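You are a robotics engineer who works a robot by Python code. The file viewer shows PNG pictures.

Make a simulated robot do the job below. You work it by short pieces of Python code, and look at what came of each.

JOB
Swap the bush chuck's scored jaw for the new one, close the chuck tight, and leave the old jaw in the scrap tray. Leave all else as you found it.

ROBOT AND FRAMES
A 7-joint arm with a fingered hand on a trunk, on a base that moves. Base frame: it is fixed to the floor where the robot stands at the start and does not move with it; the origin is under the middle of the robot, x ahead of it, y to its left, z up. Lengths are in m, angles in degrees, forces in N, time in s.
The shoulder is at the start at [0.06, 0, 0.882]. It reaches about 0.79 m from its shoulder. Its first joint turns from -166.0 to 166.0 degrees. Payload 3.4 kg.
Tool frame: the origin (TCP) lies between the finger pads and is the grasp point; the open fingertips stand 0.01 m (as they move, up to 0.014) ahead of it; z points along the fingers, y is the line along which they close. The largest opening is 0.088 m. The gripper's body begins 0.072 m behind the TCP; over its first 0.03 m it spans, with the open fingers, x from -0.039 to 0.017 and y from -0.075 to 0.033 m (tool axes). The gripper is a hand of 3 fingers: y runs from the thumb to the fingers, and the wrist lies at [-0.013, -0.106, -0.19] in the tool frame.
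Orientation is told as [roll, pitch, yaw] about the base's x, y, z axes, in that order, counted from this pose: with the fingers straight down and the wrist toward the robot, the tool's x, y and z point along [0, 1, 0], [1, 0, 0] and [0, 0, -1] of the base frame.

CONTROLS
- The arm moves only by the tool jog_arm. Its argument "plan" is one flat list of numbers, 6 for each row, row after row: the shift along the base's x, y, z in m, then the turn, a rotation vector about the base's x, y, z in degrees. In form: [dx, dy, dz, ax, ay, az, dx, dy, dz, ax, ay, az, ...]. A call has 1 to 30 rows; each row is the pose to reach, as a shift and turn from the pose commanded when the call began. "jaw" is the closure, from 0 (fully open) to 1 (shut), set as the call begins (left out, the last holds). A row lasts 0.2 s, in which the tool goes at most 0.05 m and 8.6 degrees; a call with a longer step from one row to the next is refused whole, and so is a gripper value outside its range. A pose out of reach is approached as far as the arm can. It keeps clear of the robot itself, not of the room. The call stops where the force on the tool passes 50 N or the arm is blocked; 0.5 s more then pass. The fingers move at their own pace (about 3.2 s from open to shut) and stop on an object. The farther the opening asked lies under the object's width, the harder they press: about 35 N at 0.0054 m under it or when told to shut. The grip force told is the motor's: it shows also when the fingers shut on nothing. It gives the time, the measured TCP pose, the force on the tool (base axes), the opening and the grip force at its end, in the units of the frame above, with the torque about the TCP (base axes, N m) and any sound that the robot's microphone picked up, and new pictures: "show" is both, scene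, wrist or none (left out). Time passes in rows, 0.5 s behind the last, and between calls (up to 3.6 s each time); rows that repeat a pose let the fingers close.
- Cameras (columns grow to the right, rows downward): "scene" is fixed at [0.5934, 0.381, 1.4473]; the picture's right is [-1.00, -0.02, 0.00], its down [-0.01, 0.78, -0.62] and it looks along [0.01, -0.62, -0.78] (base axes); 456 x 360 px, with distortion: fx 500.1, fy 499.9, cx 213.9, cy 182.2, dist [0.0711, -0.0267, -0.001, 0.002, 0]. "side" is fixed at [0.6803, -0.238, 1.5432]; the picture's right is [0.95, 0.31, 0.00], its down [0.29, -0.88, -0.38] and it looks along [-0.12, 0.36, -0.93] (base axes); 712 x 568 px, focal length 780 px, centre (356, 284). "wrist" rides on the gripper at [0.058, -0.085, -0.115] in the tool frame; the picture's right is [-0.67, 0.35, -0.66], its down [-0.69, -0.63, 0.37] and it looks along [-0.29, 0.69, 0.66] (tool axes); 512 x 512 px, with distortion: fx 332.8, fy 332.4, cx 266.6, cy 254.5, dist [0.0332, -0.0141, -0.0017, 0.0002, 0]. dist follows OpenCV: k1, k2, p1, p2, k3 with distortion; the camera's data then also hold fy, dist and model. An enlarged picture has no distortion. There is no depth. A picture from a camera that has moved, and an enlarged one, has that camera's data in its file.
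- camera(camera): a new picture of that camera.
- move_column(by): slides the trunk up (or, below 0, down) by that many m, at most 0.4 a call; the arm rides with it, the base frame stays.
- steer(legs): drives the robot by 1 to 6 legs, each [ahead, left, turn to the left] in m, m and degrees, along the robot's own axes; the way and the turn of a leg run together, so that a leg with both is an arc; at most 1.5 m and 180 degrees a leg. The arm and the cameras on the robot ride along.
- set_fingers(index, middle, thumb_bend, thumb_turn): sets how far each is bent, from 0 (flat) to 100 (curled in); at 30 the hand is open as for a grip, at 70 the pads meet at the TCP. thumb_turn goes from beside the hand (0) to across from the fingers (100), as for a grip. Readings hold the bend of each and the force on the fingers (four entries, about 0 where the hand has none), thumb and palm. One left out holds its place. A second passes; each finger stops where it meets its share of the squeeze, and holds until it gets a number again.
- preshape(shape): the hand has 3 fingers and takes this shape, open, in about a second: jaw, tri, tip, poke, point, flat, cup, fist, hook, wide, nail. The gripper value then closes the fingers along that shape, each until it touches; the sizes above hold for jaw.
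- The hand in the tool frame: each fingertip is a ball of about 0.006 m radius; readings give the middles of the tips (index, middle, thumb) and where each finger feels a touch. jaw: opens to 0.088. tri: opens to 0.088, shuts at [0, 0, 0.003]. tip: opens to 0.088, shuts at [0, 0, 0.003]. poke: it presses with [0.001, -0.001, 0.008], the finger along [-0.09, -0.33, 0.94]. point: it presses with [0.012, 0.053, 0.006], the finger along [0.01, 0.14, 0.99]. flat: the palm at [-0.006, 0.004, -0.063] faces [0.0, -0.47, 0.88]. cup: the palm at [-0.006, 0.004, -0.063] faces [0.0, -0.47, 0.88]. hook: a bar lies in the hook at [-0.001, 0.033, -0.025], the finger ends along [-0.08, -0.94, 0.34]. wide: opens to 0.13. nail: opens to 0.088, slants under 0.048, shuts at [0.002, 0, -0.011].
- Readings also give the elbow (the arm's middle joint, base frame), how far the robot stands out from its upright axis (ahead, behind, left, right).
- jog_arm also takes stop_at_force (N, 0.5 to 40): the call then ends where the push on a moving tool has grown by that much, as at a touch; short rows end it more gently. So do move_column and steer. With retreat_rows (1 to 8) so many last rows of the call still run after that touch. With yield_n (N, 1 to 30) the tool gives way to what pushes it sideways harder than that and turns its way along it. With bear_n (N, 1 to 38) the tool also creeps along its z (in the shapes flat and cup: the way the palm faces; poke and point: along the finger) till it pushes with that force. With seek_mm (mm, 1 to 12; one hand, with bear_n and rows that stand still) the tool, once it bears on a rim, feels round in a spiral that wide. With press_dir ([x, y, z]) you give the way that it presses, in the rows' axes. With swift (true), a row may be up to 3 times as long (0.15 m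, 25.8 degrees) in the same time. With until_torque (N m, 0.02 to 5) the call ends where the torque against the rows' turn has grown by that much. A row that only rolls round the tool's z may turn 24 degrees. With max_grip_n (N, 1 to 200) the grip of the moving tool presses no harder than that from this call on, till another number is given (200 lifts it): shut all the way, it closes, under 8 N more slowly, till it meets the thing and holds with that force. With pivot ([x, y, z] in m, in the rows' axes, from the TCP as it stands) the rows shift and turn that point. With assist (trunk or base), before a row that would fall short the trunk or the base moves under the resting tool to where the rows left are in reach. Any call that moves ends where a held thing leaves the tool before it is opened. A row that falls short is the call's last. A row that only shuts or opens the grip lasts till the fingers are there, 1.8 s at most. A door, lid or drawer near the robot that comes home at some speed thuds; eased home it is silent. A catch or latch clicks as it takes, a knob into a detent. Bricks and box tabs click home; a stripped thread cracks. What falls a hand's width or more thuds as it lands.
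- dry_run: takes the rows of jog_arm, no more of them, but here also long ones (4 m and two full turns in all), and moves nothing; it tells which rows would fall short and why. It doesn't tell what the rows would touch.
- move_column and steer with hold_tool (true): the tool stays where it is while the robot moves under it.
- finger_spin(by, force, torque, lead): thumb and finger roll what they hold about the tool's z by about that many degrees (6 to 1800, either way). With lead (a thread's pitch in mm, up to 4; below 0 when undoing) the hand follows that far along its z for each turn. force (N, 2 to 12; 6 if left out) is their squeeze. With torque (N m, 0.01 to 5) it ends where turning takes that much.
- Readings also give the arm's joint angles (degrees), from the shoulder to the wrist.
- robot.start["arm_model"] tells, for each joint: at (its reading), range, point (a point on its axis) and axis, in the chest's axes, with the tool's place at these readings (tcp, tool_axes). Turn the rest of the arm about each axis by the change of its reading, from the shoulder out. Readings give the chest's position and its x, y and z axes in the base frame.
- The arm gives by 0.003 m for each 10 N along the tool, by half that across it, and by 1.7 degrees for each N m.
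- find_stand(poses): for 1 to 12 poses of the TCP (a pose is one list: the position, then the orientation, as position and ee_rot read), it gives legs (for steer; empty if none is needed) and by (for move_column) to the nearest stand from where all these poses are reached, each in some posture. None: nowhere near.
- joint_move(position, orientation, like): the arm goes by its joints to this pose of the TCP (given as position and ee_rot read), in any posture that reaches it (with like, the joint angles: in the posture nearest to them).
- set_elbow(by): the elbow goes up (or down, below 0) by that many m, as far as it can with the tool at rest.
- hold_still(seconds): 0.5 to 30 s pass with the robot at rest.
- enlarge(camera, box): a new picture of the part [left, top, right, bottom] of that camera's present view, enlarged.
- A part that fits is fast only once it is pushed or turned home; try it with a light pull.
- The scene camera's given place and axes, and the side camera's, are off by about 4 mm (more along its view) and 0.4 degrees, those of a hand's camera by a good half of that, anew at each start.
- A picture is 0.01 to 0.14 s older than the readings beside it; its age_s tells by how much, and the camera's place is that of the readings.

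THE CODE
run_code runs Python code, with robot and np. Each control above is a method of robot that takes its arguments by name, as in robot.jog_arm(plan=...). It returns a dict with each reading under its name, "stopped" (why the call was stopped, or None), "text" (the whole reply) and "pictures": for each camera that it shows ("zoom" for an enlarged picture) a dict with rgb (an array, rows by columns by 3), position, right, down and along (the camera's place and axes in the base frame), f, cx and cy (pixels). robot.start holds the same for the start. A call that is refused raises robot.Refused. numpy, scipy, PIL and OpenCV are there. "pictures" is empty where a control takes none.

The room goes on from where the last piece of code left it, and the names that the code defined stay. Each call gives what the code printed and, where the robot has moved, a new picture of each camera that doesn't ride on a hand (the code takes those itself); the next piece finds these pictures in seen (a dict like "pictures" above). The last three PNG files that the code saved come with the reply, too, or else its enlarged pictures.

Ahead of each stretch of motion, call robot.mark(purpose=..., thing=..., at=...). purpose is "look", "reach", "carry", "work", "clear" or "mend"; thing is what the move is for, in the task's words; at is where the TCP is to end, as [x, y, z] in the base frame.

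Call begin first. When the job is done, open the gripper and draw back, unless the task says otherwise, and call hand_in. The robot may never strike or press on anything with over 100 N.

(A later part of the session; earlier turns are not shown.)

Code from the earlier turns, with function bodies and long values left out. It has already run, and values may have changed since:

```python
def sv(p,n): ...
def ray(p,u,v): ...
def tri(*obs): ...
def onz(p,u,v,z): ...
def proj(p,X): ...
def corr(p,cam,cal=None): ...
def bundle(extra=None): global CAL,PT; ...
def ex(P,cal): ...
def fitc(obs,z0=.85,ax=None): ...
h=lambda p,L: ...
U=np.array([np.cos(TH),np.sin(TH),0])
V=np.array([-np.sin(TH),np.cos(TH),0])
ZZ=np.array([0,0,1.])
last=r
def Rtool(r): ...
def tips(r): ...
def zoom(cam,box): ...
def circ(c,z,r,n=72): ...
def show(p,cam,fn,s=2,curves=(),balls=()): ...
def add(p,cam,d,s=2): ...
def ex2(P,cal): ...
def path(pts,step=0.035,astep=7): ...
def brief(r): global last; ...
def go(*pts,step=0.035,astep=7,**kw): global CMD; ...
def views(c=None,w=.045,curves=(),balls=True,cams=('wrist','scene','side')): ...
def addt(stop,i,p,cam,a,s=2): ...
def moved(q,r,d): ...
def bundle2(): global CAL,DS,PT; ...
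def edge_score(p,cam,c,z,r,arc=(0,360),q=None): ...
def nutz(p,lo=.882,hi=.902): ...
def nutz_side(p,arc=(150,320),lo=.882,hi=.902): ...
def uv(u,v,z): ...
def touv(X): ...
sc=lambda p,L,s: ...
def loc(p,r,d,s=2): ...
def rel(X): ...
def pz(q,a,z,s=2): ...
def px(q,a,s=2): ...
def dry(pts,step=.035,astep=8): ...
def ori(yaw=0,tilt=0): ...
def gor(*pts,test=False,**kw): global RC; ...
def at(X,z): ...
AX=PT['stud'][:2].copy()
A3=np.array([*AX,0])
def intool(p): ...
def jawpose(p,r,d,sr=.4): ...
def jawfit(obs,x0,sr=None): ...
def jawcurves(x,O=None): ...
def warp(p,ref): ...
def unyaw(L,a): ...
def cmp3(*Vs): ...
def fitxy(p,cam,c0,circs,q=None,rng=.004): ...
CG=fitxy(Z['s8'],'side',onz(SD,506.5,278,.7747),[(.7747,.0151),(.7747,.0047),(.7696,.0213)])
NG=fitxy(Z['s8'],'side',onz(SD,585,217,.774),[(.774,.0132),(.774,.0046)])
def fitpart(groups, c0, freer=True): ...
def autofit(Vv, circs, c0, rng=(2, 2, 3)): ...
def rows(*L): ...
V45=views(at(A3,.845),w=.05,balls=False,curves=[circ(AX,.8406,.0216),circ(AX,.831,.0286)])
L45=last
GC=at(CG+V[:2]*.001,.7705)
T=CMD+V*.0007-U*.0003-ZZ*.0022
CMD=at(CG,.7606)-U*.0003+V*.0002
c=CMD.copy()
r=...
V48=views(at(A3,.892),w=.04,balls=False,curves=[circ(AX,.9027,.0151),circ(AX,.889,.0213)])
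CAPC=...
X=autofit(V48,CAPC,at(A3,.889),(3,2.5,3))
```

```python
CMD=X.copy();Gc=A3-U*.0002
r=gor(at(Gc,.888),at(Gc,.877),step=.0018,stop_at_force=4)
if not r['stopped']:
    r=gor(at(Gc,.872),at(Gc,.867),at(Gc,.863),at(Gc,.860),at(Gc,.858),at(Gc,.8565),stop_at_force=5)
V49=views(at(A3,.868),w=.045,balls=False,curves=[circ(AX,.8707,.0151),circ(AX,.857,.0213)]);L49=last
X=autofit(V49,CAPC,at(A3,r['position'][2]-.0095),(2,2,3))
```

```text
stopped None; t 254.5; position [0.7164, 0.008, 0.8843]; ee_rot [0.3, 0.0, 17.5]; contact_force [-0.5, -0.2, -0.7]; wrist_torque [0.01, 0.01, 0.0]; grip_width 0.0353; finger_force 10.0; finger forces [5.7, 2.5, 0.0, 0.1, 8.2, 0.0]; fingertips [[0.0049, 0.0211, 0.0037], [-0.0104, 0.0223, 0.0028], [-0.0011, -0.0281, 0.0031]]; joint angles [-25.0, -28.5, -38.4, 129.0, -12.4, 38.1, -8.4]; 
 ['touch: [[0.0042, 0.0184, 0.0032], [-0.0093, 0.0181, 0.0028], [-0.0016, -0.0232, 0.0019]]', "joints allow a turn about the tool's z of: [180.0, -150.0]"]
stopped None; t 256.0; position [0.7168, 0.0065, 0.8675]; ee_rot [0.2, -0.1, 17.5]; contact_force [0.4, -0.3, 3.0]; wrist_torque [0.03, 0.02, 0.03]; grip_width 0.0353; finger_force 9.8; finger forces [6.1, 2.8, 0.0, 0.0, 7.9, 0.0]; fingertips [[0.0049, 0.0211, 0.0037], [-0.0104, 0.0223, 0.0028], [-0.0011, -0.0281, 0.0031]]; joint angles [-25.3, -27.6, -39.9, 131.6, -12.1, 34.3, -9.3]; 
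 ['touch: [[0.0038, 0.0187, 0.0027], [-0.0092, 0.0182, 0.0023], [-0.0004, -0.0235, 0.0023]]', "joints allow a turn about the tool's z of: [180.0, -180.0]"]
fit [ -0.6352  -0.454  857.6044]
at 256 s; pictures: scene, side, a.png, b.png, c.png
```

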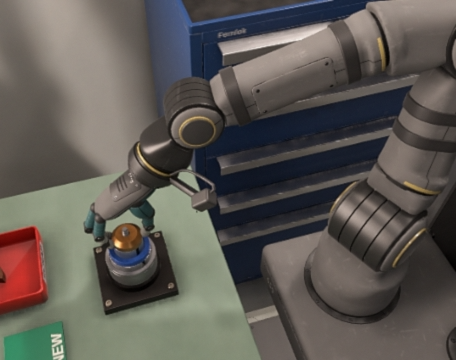

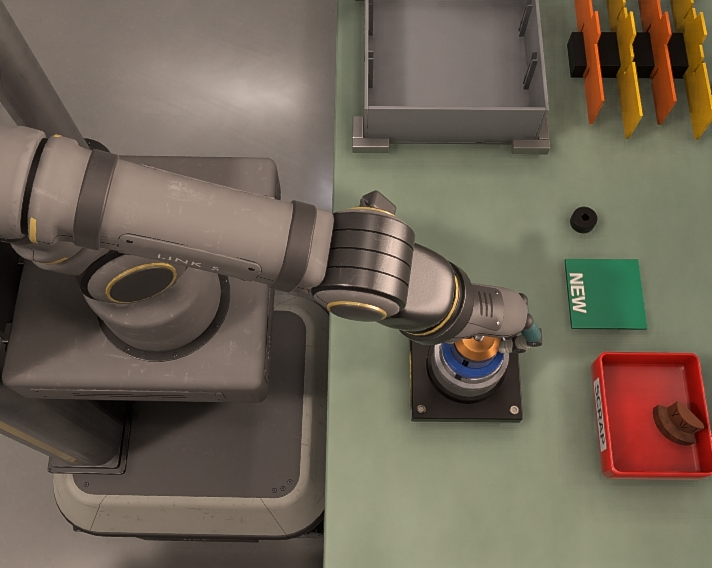

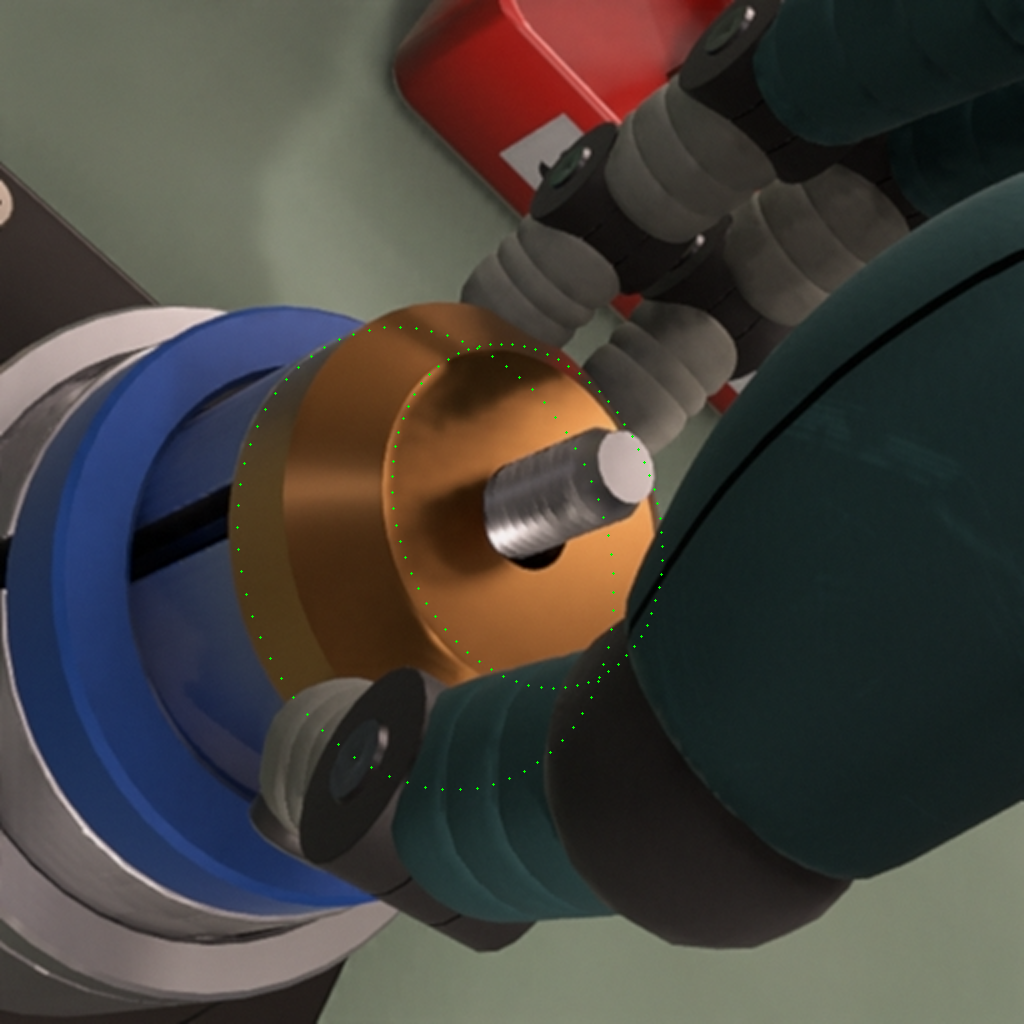

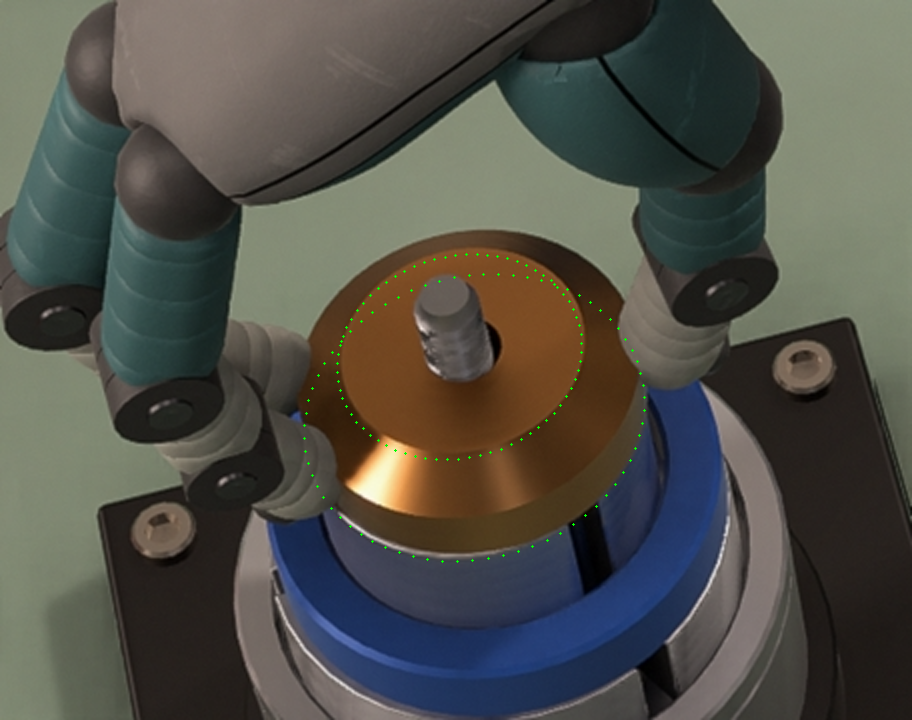

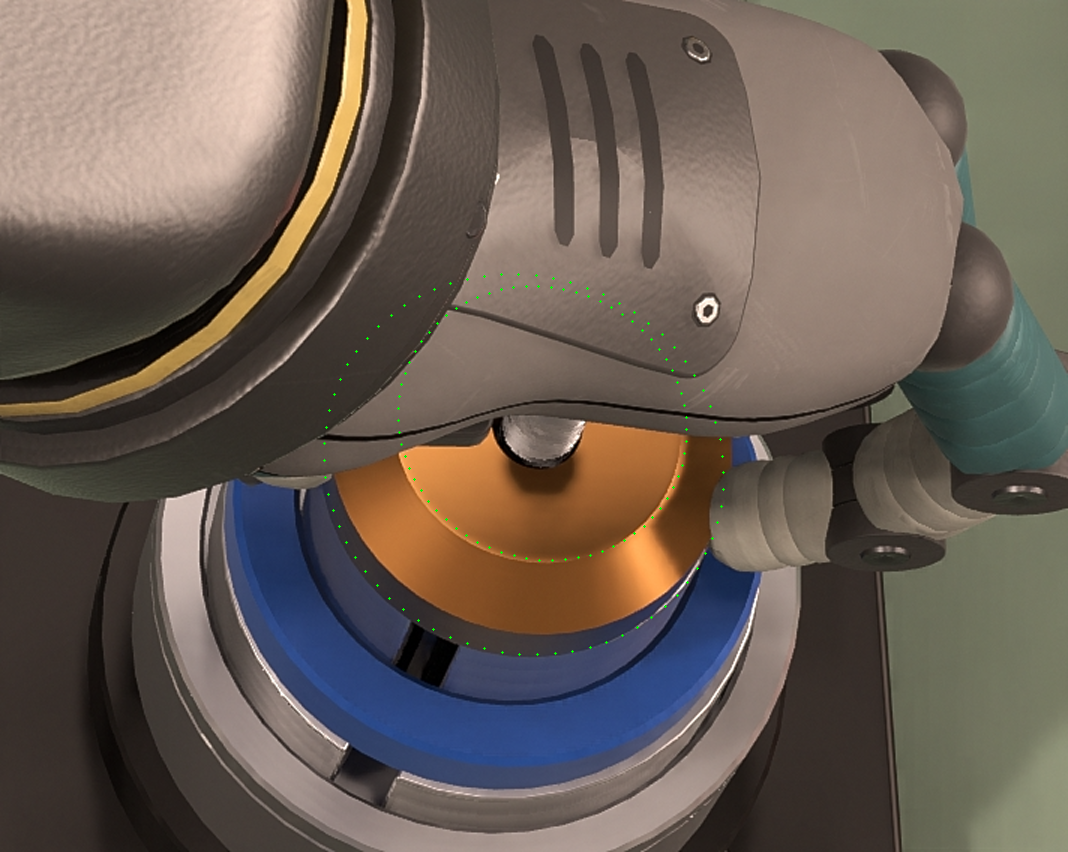

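```python
CMD=at(A3+U*.0002+V*.0005,.8668);c=CMD.copy()
robot.mark(purpose='clear',thing="bush chuck's cap",at=[float(x) for x in at(c,.9)])
r=gor(c,jaw=0.38)
GN=at(NG+V[:2]*.0002,.7708)
robot.mark(purpose='reach',thing="bush chuck's nut",at=[float(x) for x in GN])
r=gor(at(c,.878),at(c,.895),at(c*.8+GN*.2,.903),at(c*.3+GN*.7,.87),at(GN,.825),at(GN,.805))
r=robot.preshape(shape='tip')
r=gor(at(GN,.798),at(GN,.791),at(GN,.785),at(GN,.78),at(GN,.776),jaw=0.55)
V50=views(at(NG,.772),w=.045,cams=('wrist','side'),curves=[circ(NG,.774,.0132),circ(NG,.761,.0135)]);L50=last
```

```text
stopped None; t 257.4; position [0.717, 0.0072, 0.8664]; ee_rot [0.2, 0.0, 17.5]; contact_force [0.0, -0.4, 0.2]; wrist_torque [0.0, 0.02, -0.02]; grip_width 0.0533; finger_force 0.1; finger forces [0.0, 0.1, 0.0, 0.1, 0.0, 0.1]; fingertips [[0.0047, 0.0323, 0.0032], [-0.009, 0.0335, 0.0031], [-0.0004, -0.0341, 0.0024]]; joint angles [-25.2, -27.5, -39.9, 131.8, -12.2, 34.2, -9.3]; 
 ['mean force: [0.16, 0.19, 1.04]', "joints allow a turn about the tool's z of: [180.0, -180.0]"]
stopped None; t 260.5; position [0.7999, 0.2133, 0.8025]; ee_rot [0.2, 0.0, 17.5]; contact_force [-0.9, -0.5, 0.2]; wrist_torque [-0.02, 0.0, 0.02]; grip_width 0.0533; finger_force 0.0; finger forces [0.1, 0.0, 0.0, 0.0, 0.0, 0.0]; fingertips [[0.0047, 0.0323, 0.0032], [-0.009, 0.0335, 0.0031], [-0.0004, -0.0341, 0.0024]]; joint angles [-32.3, 13.4, -23.2, 109.8, -3.6, 21.3, 14.2]; 
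 ["joints allow a turn about the tool's z of: [130.0, 0.0]"]
stopped None; t 262.9; position [0.7986, 0.2132, 0.7743]; ee_rot [0.2, 0.0, 17.5]; contact_force [-0.2, -0.1, -0.4]; wrist_torque [0.03, -0.01, -0.02]; grip_width 0.0402; finger_force 0.0; finger forces [0.1, 0.1, 0.1, 0.0, 0.0, 0.0]; fingertips [[-0.0005, 0.0247, 0.003], [-0.0077, -0.0027, -0.0391], [0.0003, -0.0268, 0.0028]]; joint angles [-31.2, 16.3, -22.2, 112.0, -2.4, 16.3, 13.7]; 
 ["joints allow a turn about the tool's z of: [130.0, 0.0]"]
at 263 s; pictures: scene, side, a.png, b.png
```

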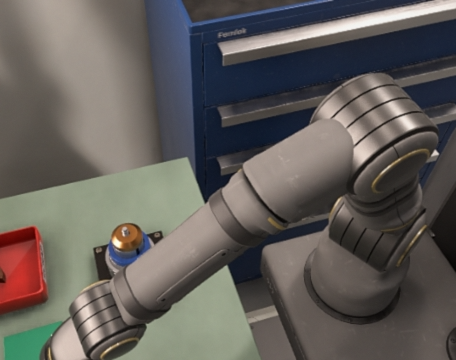

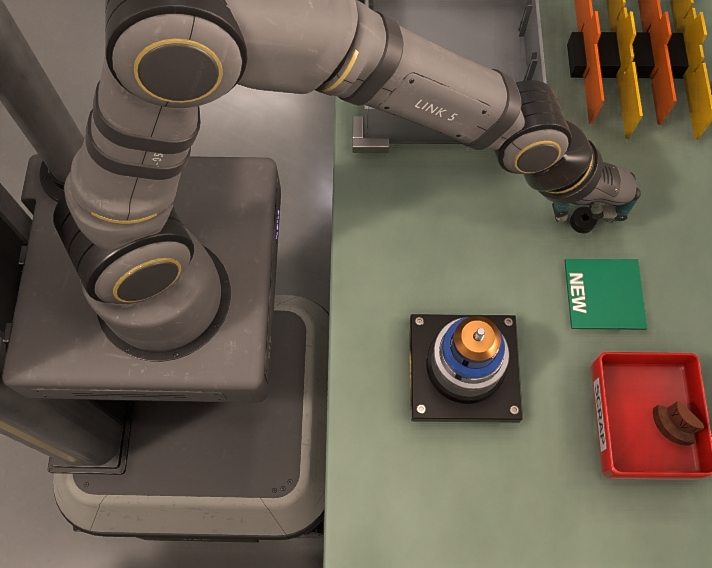

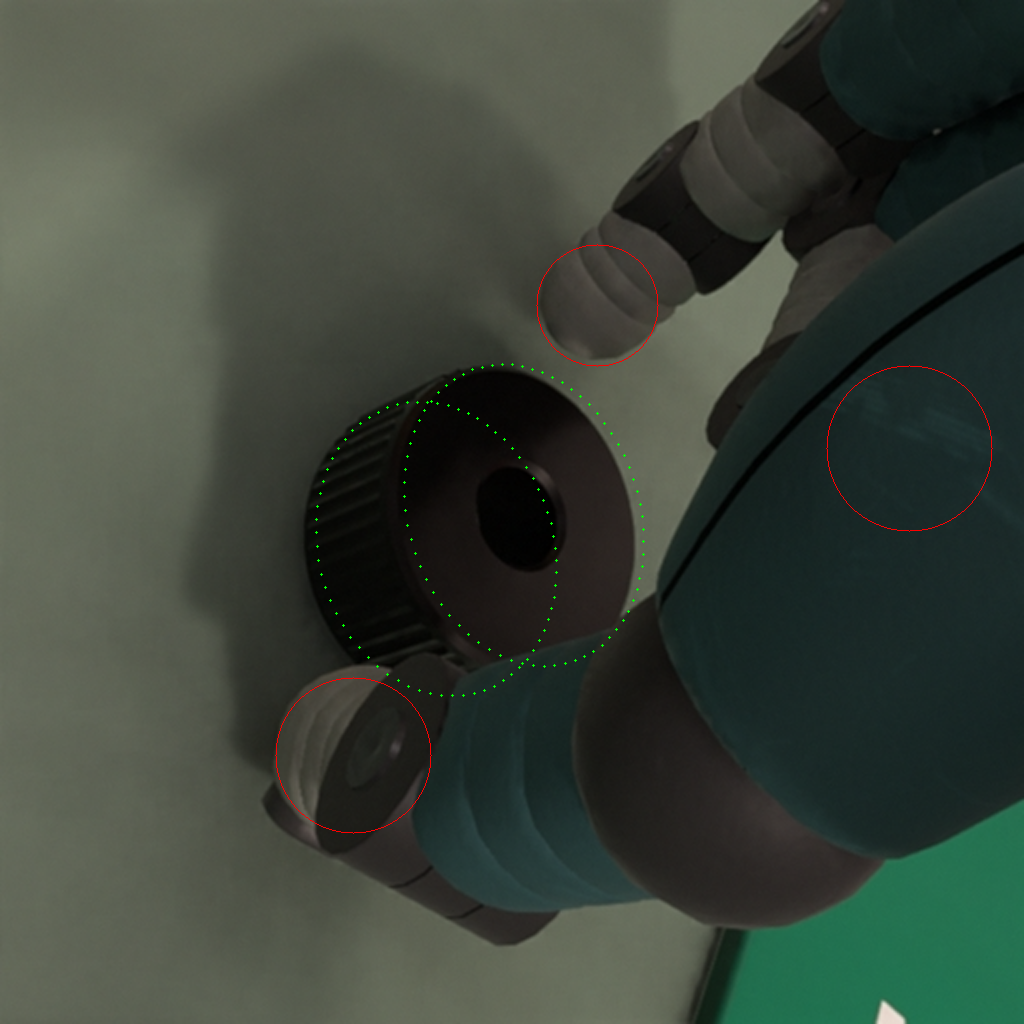

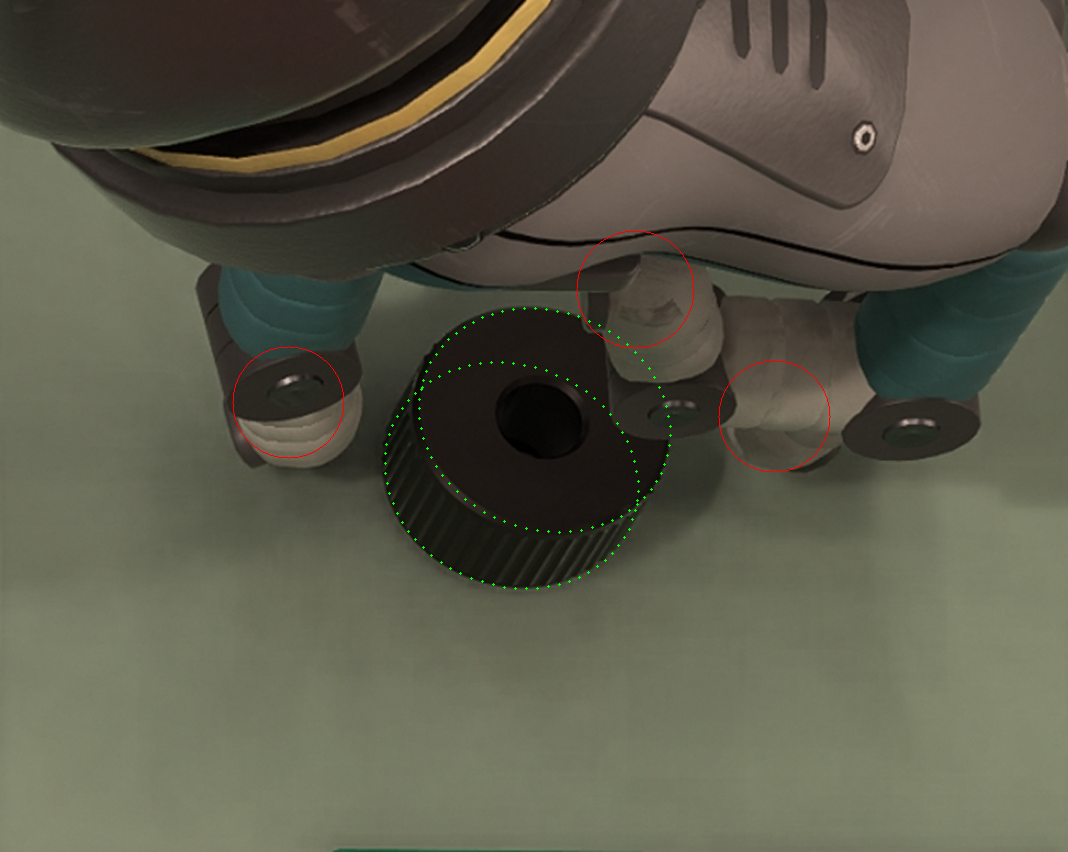

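```python
T=CMD-U*.0008-V*.0019-ZZ*.004
r=gor(CMD*.5+T*.5,T,jaw=0.63)
r=gor(*[T]*6,jaw=1,max_grip_n=8)
V51=views(at(NG,.772),w=.04,cams=('wrist','side'),balls=False,curves=[circ(NG,.774,.0132),circ(NG,.761,.0135)]);L51=last
```

```text
stopped None; t 264.0; position [0.798, 0.2093, 0.7701]; ee_rot [0.2, 0.1, 17.5]; contact_force [1.3, -0.4, 1.0]; wrist_torque [0.01, -0.01, 0.01]; grip_width 0.0321; finger_force 0.1; finger forces [0.1, 0.0, 0.0, 0.0, 0.2, 0.0]; fingertips [[-0.0006, 0.0212, 0.0025], [-0.007, -0.003, -0.0388], [0.0006, -0.0213, 0.002]]; joint angles [-30.8, 16.5, -22.0, 112.7, -2.1, 15.4, 13.4]; 
 ["joints allow a turn about the tool's z of: [130.0, 0.0]"]
stopped None; t 266.0; position [0.798, 0.2093, 0.77]; ee_rot [0.2, 0.1, 17.5]; contact_force [-0.1, -0.1, 0.5]; wrist_torque [0.02, 0.01, 0.03]; grip_width 0.0234; finger_force 8.7; finger forces [6.8, 0.0, 0.0, 0.0, 7.6, 0.0]; fingertips [[-0.0001, 0.0175, 0.0027], [-0.0075, -0.0029, -0.0487], [-0.0001, -0.0162, 0.0022]]; joint angles [-30.8, 16.5, -22.0, 112.7, -2.1, 15.5, 13.3]; 
 ['mean force: [-0.2, -0.12, 0.39]', 'touch: [[0.0001, 0.0147, 0.0029], -, [-0.0001, -0.0138, 0.0031]]', "joints allow a turn about the tool's z of: [130.0, 0.0]"]
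at 266 s; pictures: scene, side, a.png, b.png
```

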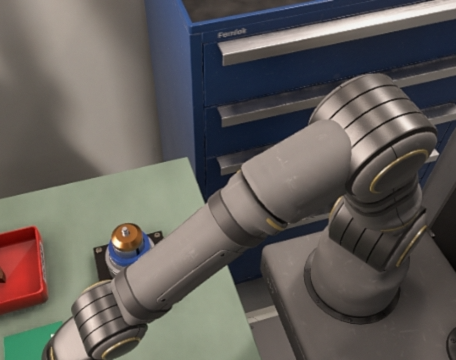

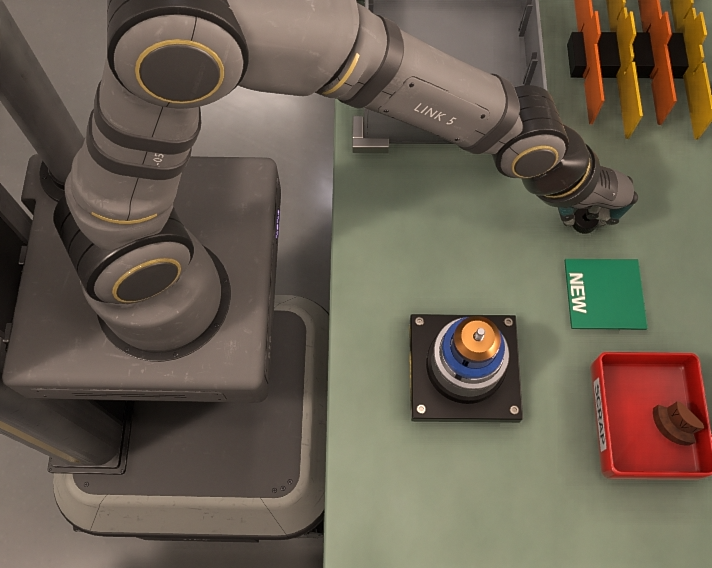

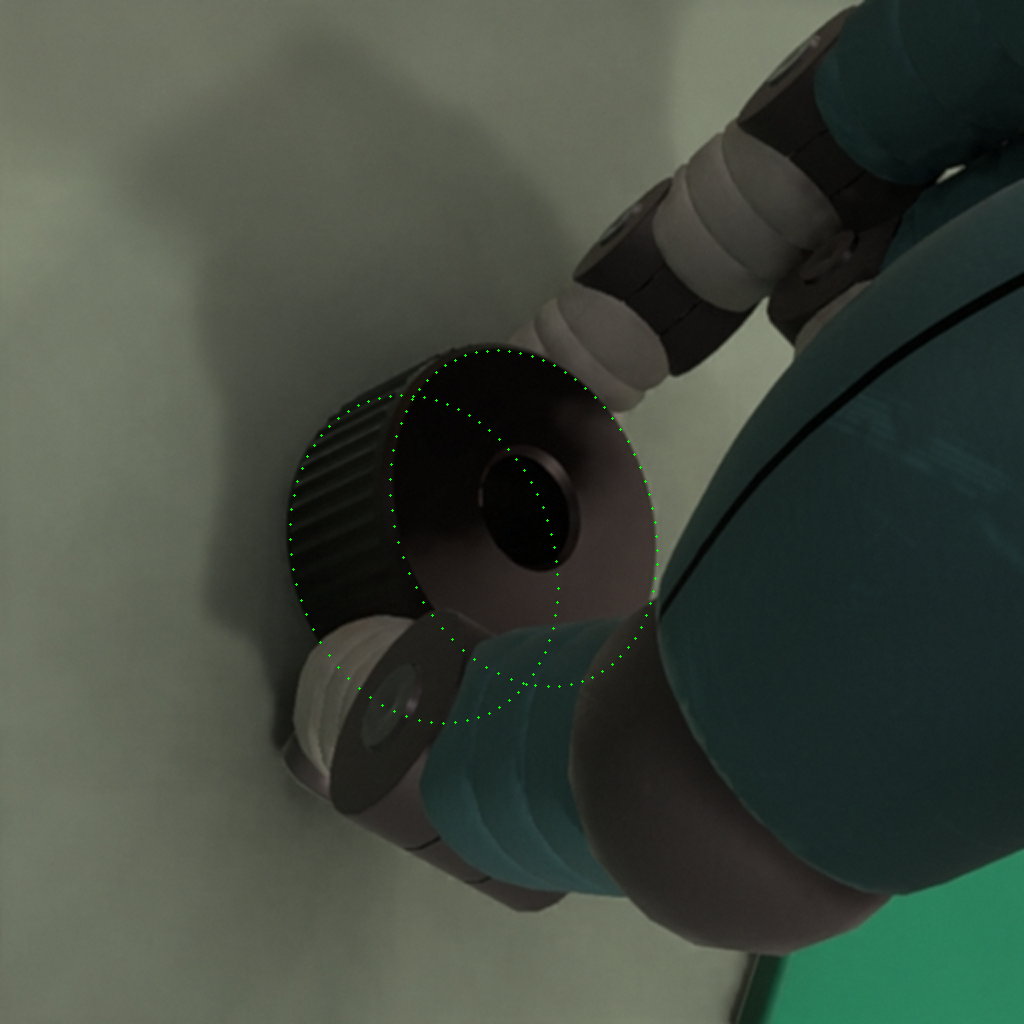

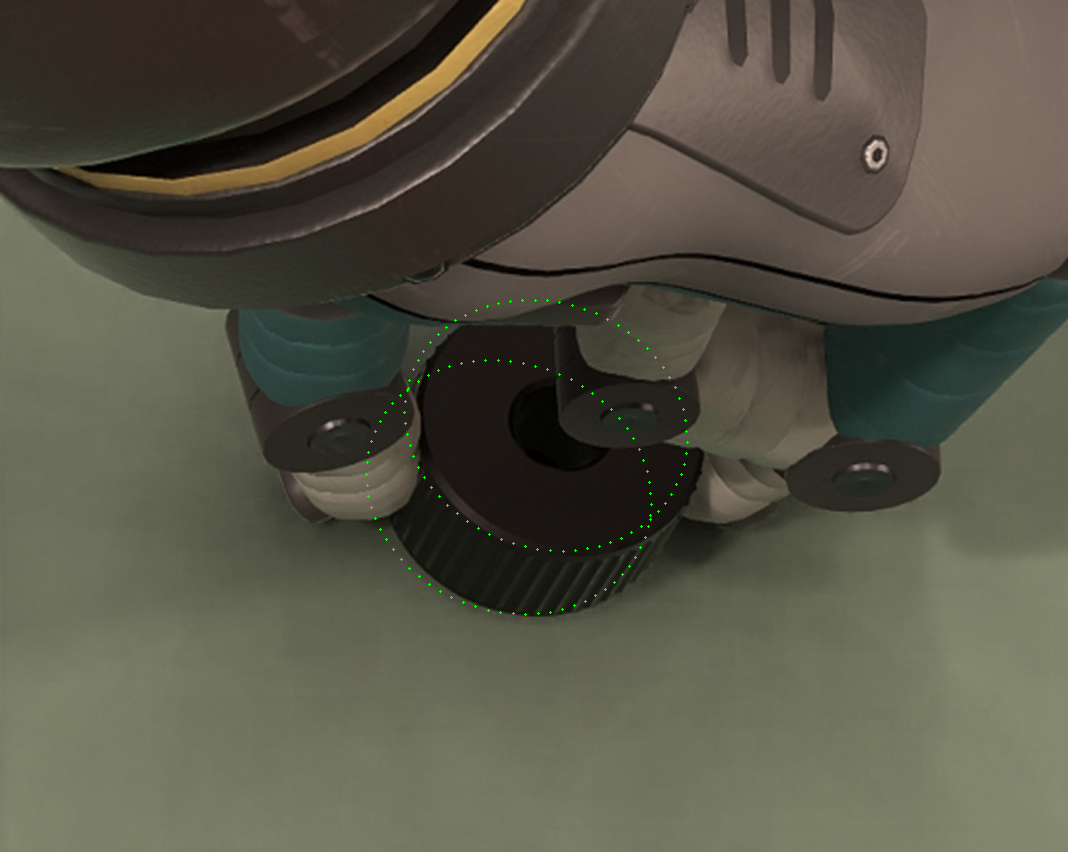

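```python
CMD=at(NG,.761)+U*.0015;c=CMD.copy()   # track the nut's bottom centre
robot.mark(purpose='carry',thing="bush chuck's nut",at=[float(x) for x in at(A3,.887)])
r=gor(at(c,.763),at(c,.772),at(c,.80),at(c*.92+A3*.08,.85),at(c*.7+A3*.3,.89),at(c*.3+A3*.7,.90),at(A3,.90),at(A3,.893),at(A3,.888),step=.03)
V52=views(at(A3,.892),w=.035,balls=False,curves=[circ(AX,.901,.0132),circ(AX,.888,.0135)]);L52=last
NUTC=[('scene',.013,.0132,(0,360)),('scene',.0125,.0136,(220,340)),('scene',.013,.0046,(0,360)),('scene',0,.0135,(50,150)),('side',0,.0135,(220,340)),('side',.013,.0132,(220,340))]
X=autofit(V52,NUTC,at(A3,.888),(3,2.5,3))
```

```text
stopped None; t 269.7; position [0.7163, 0.0057, 0.8979]; ee_rot [0.2, 0.0, 17.5]; contact_force [0.1, 0.1, -0.9]; wrist_torque [-0.03, 0.02, 0.0]; grip_width 0.0231; finger_force 7.7; finger forces [7.4, 0.0, 0.0, 0.0, 7.4, 0.0]; fingertips [[-0.0001, 0.0175, 0.0027], [-0.007, -0.0021, -0.0486], [-0.0003, -0.0168, 0.0021]]; joint angles [-25.7, -29.4, -38.4, 127.2, -13.3, 40.6, -7.6]; 
 ['touch: [[0.0002, 0.0137, 0.0037], -, [-0.0003, -0.0136, 0.0023]]', "joints allow a turn about the tool's z of: [180.0, -140.0]"]
fit [  0.7198  -0.1465 888.1152]
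at 270 s; pictures: scene, side, a.png, b.png, c.png
```

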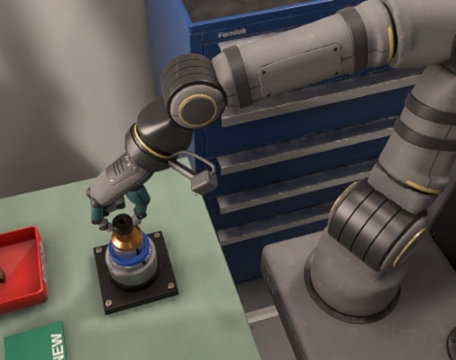

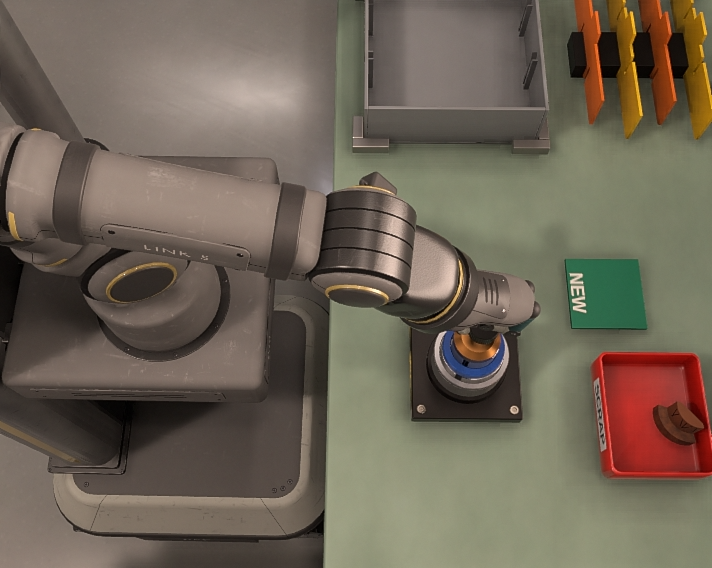

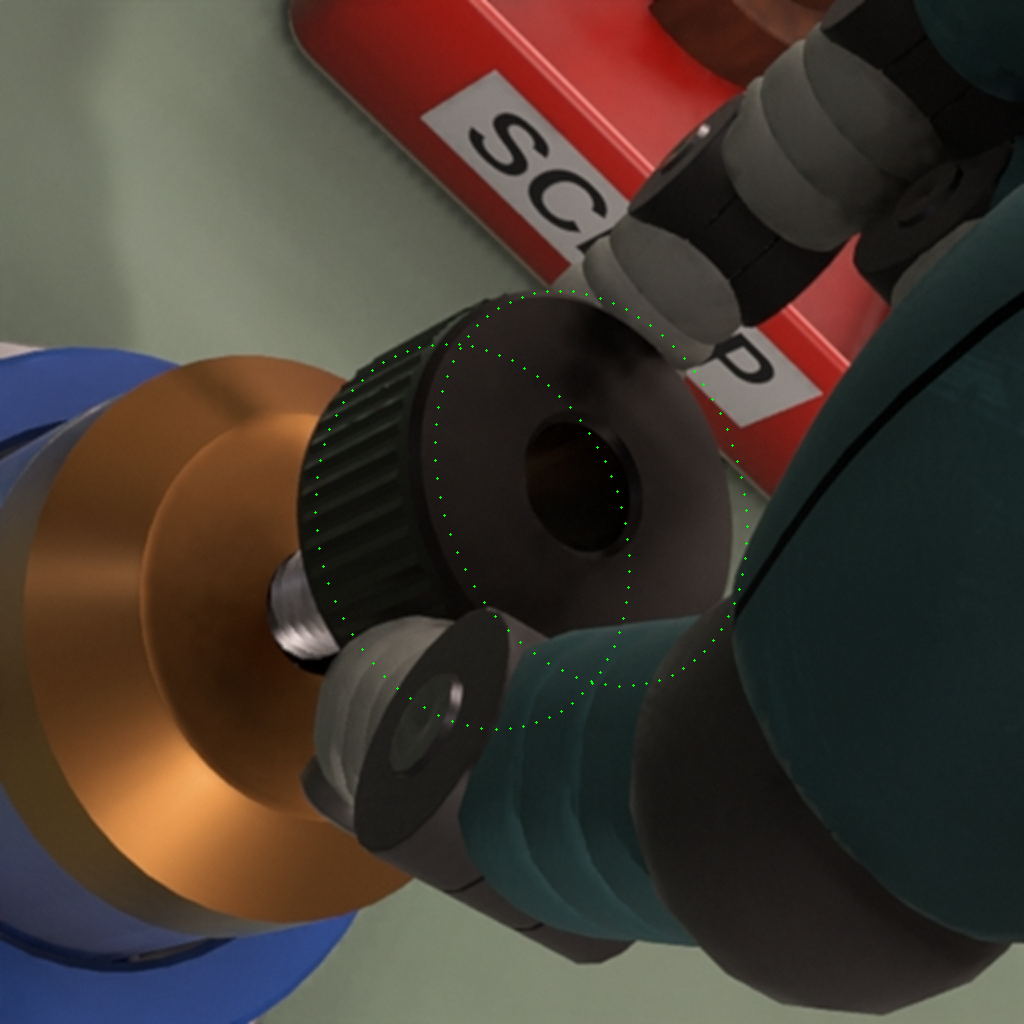

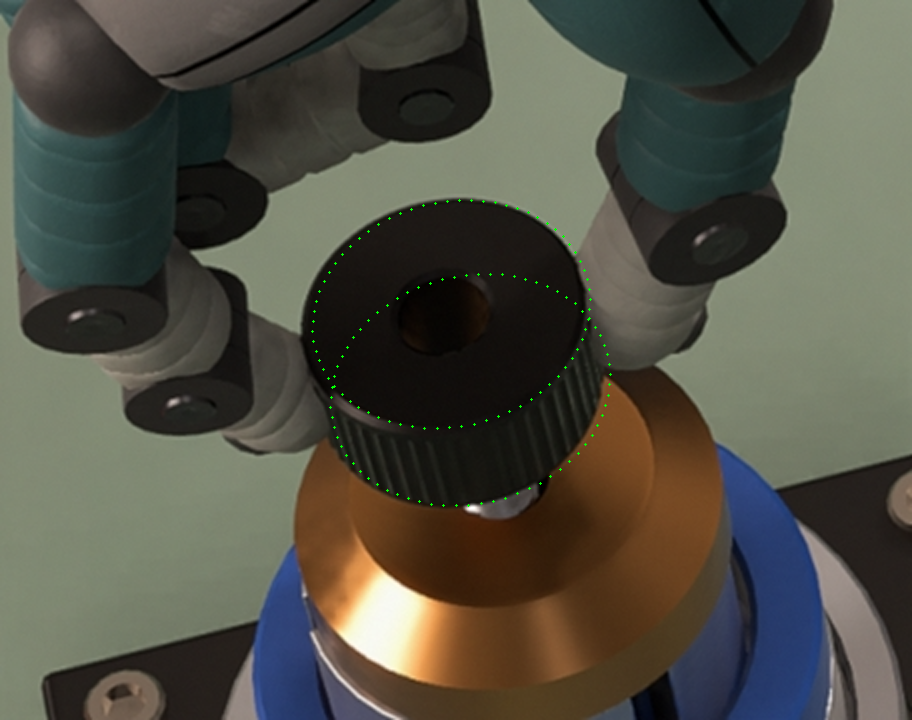

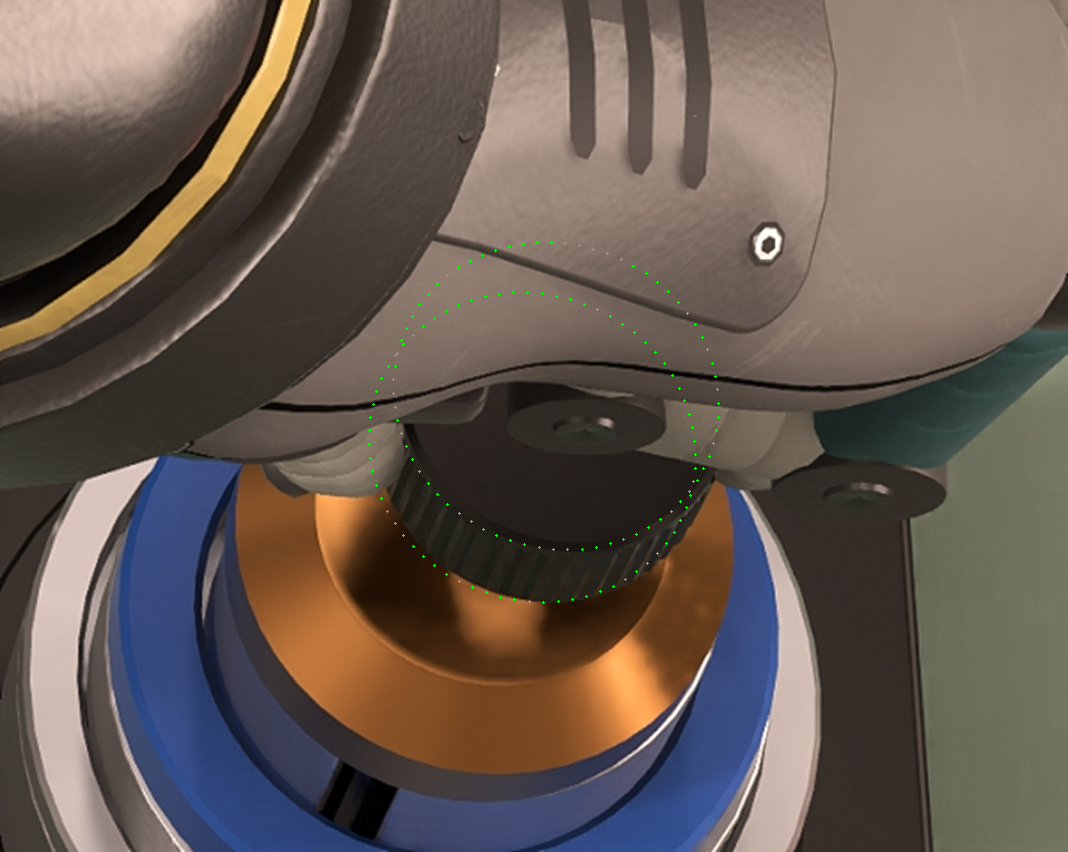

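```python
CMD=X.copy();Gn=A3+U*.0001
r=gor(at(Gn,.886),at(Gn,.874),step=.0013,stop_at_force=3.5)
V53=views(at(A3,.885),w=.035,balls=False,curves=[PT['stud']]);L53=last
X=autofit(V53,NUTC,at(A3,r['position'][2]-.0098),(2,2,3))
```

```text
stopped stopped in row 12: the force on the tool changed by as much as was asked; the commanded pose now lies on the row's line, as far along as the tool got; t 272.8; position [0.7161, 0.0054, 0.886]; ee_rot [0.2, 0.0, 17.5]; contact_force [-0.1, 1.5, 1.9]; wrist_torque [-0.02, 0.0, -0.01]; grip_width 0.0231; finger_force 8.0; finger forces [7.7, 0.0, 0.1, 0.1, 7.7, 0.0]; fingertips [[0.0001, 0.017, 0.0029], [-0.007, -0.0021, -0.0486], [-0.0015, -0.0156, 0.0017]]; joint angles [-25.6, -29.2, -39.1, 129.1, -13.3, 38.3, -8.0]; 
 ['touch: [[-0.0011, 0.0139, 0.0032], -, [-0.0002, -0.0117, 0.002]]', "joints allow a turn about the tool's z of: [190.0, -170.0]", "stopped in row 12: the force on the tool changed by as much as was asked; the commanded pose now lies on the row's line, as far along as the tool got"]
fit [  0.099   -0.1765 876.4832]
at 273 s; pictures: scene, side, a.png, b.png, c.png
```

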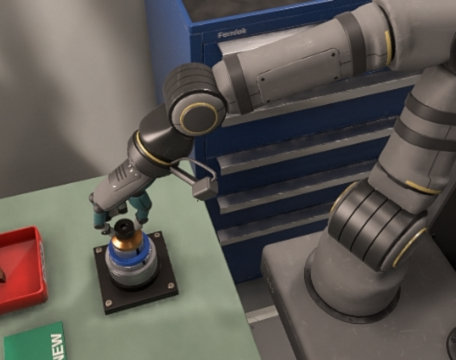

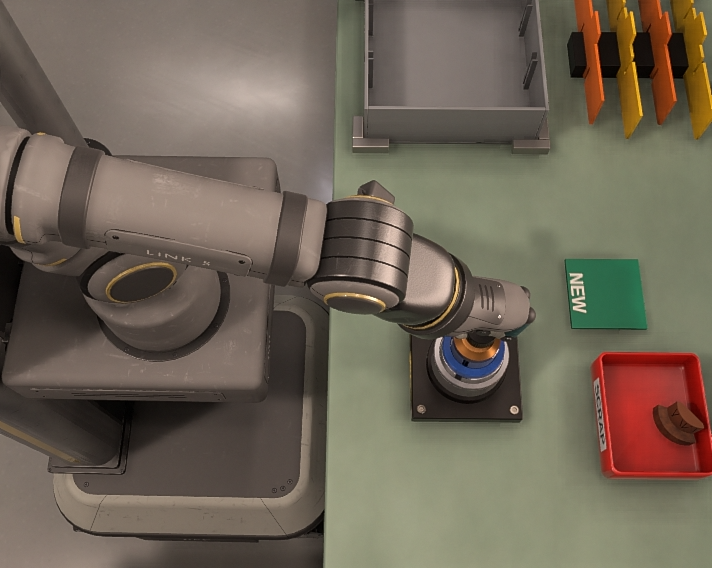

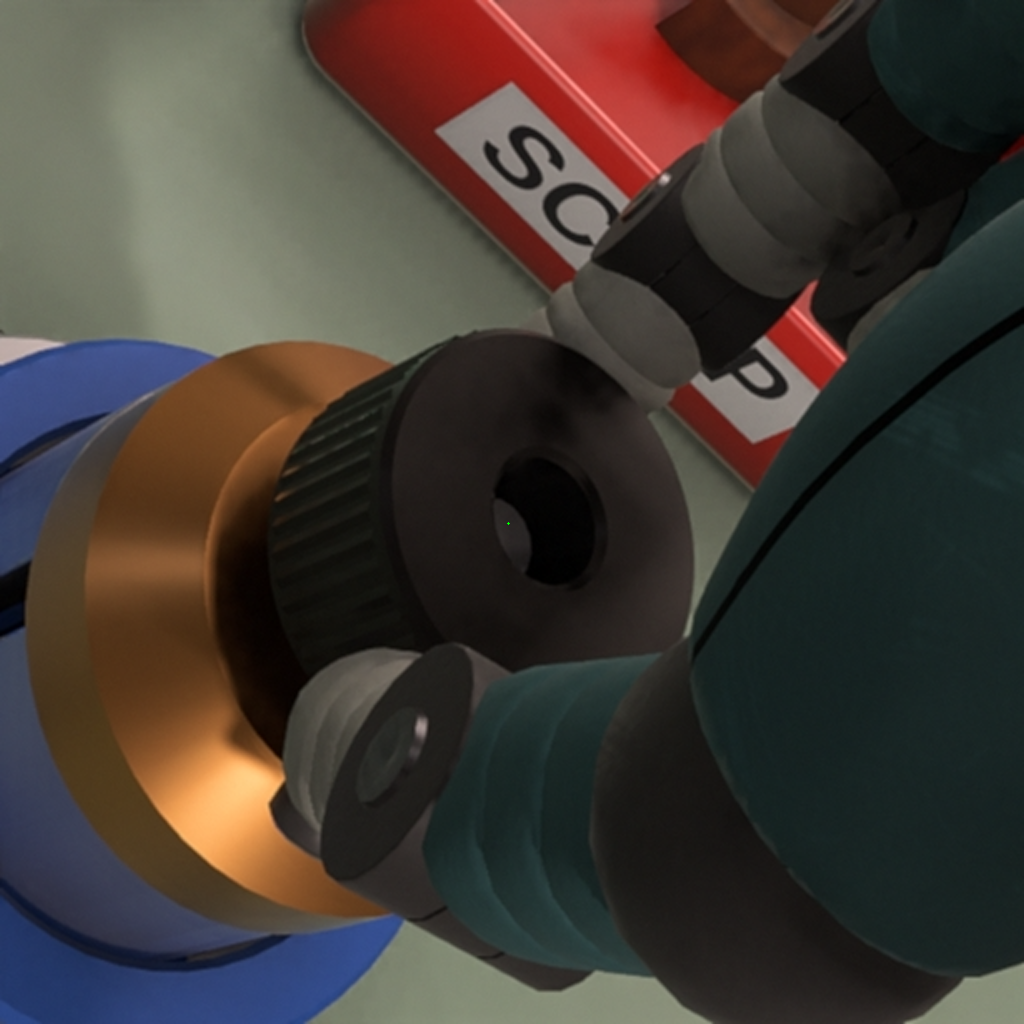

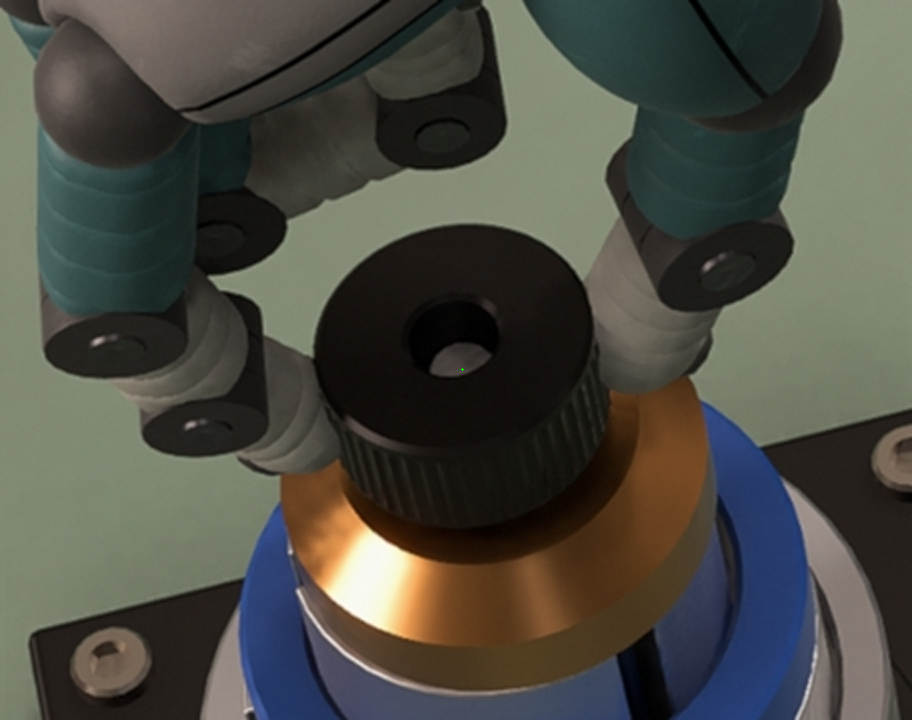

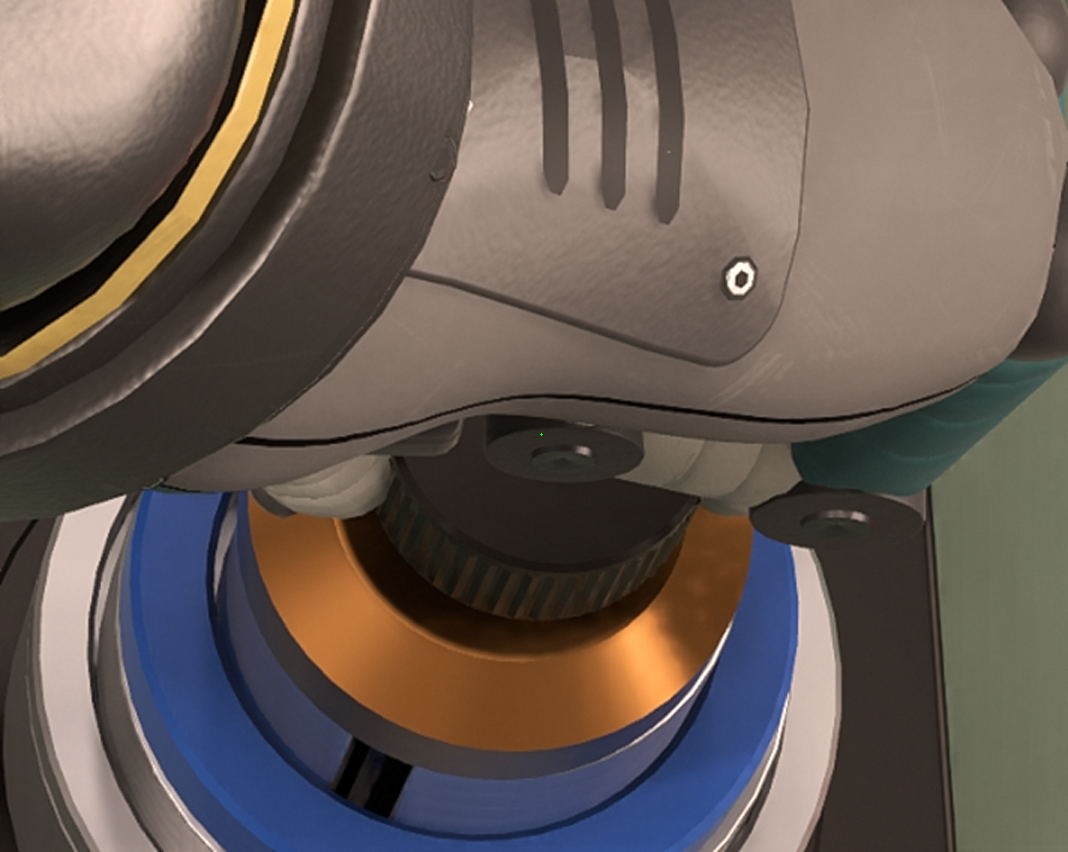

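```python
robot.mark(purpose='work',thing="bush chuck's nut",at=[float(x) for x in at(A3,.881)])
r=robot.finger_spin(by=1700,force=8,lead=1.25,torque=0.12);brief(r);print(r['text'].split('\n')[-3:])
V54=views(at(A3,.882),w=.035,balls=False,curves=[PT['stud']]);L54=last
X=autofit(V54,NUTC,at(A3,.874),(.5,.5,3.5))
```

```text
stopped the twist at the wrist rose to the torque asked for; t 374.8; position [0.7082, 0.0071, 0.885]; ee_rot [0.0, 0.1, -6.5]; contact_force [0.2, -0.4, -0.5]; wrist_torque [-0.02, 0.02, 0.04]; grip_width 0.0513; finger_force 0.1; finger forces [0.0, 0.0, 0.0, 0.0, 0.0, 0.1]; fingertips [[-0.0001, 0.0323, 0.0035], [-0.0077, -0.0034, -0.0396], [-0.0003, -0.0328, 0.0019]]; joint angles [-34.9, -33.5, -36.0, 132.4, -45.4, 47.1, 44.9]; 
 ['mean force: [0.3, 0.81, 0.02]', 'strokes: 35', 'stopped: the twist at the wrist rose to the torque asked for']
['fingers rolled: 1322.0', 'strokes: 35', 'stopped: the twist at the wrist rose to the torque asked for']
fit [  0.0554  -0.1973 871.2701]
at 375 s; pictures: scene, side, a.png, b.png, c.png
```

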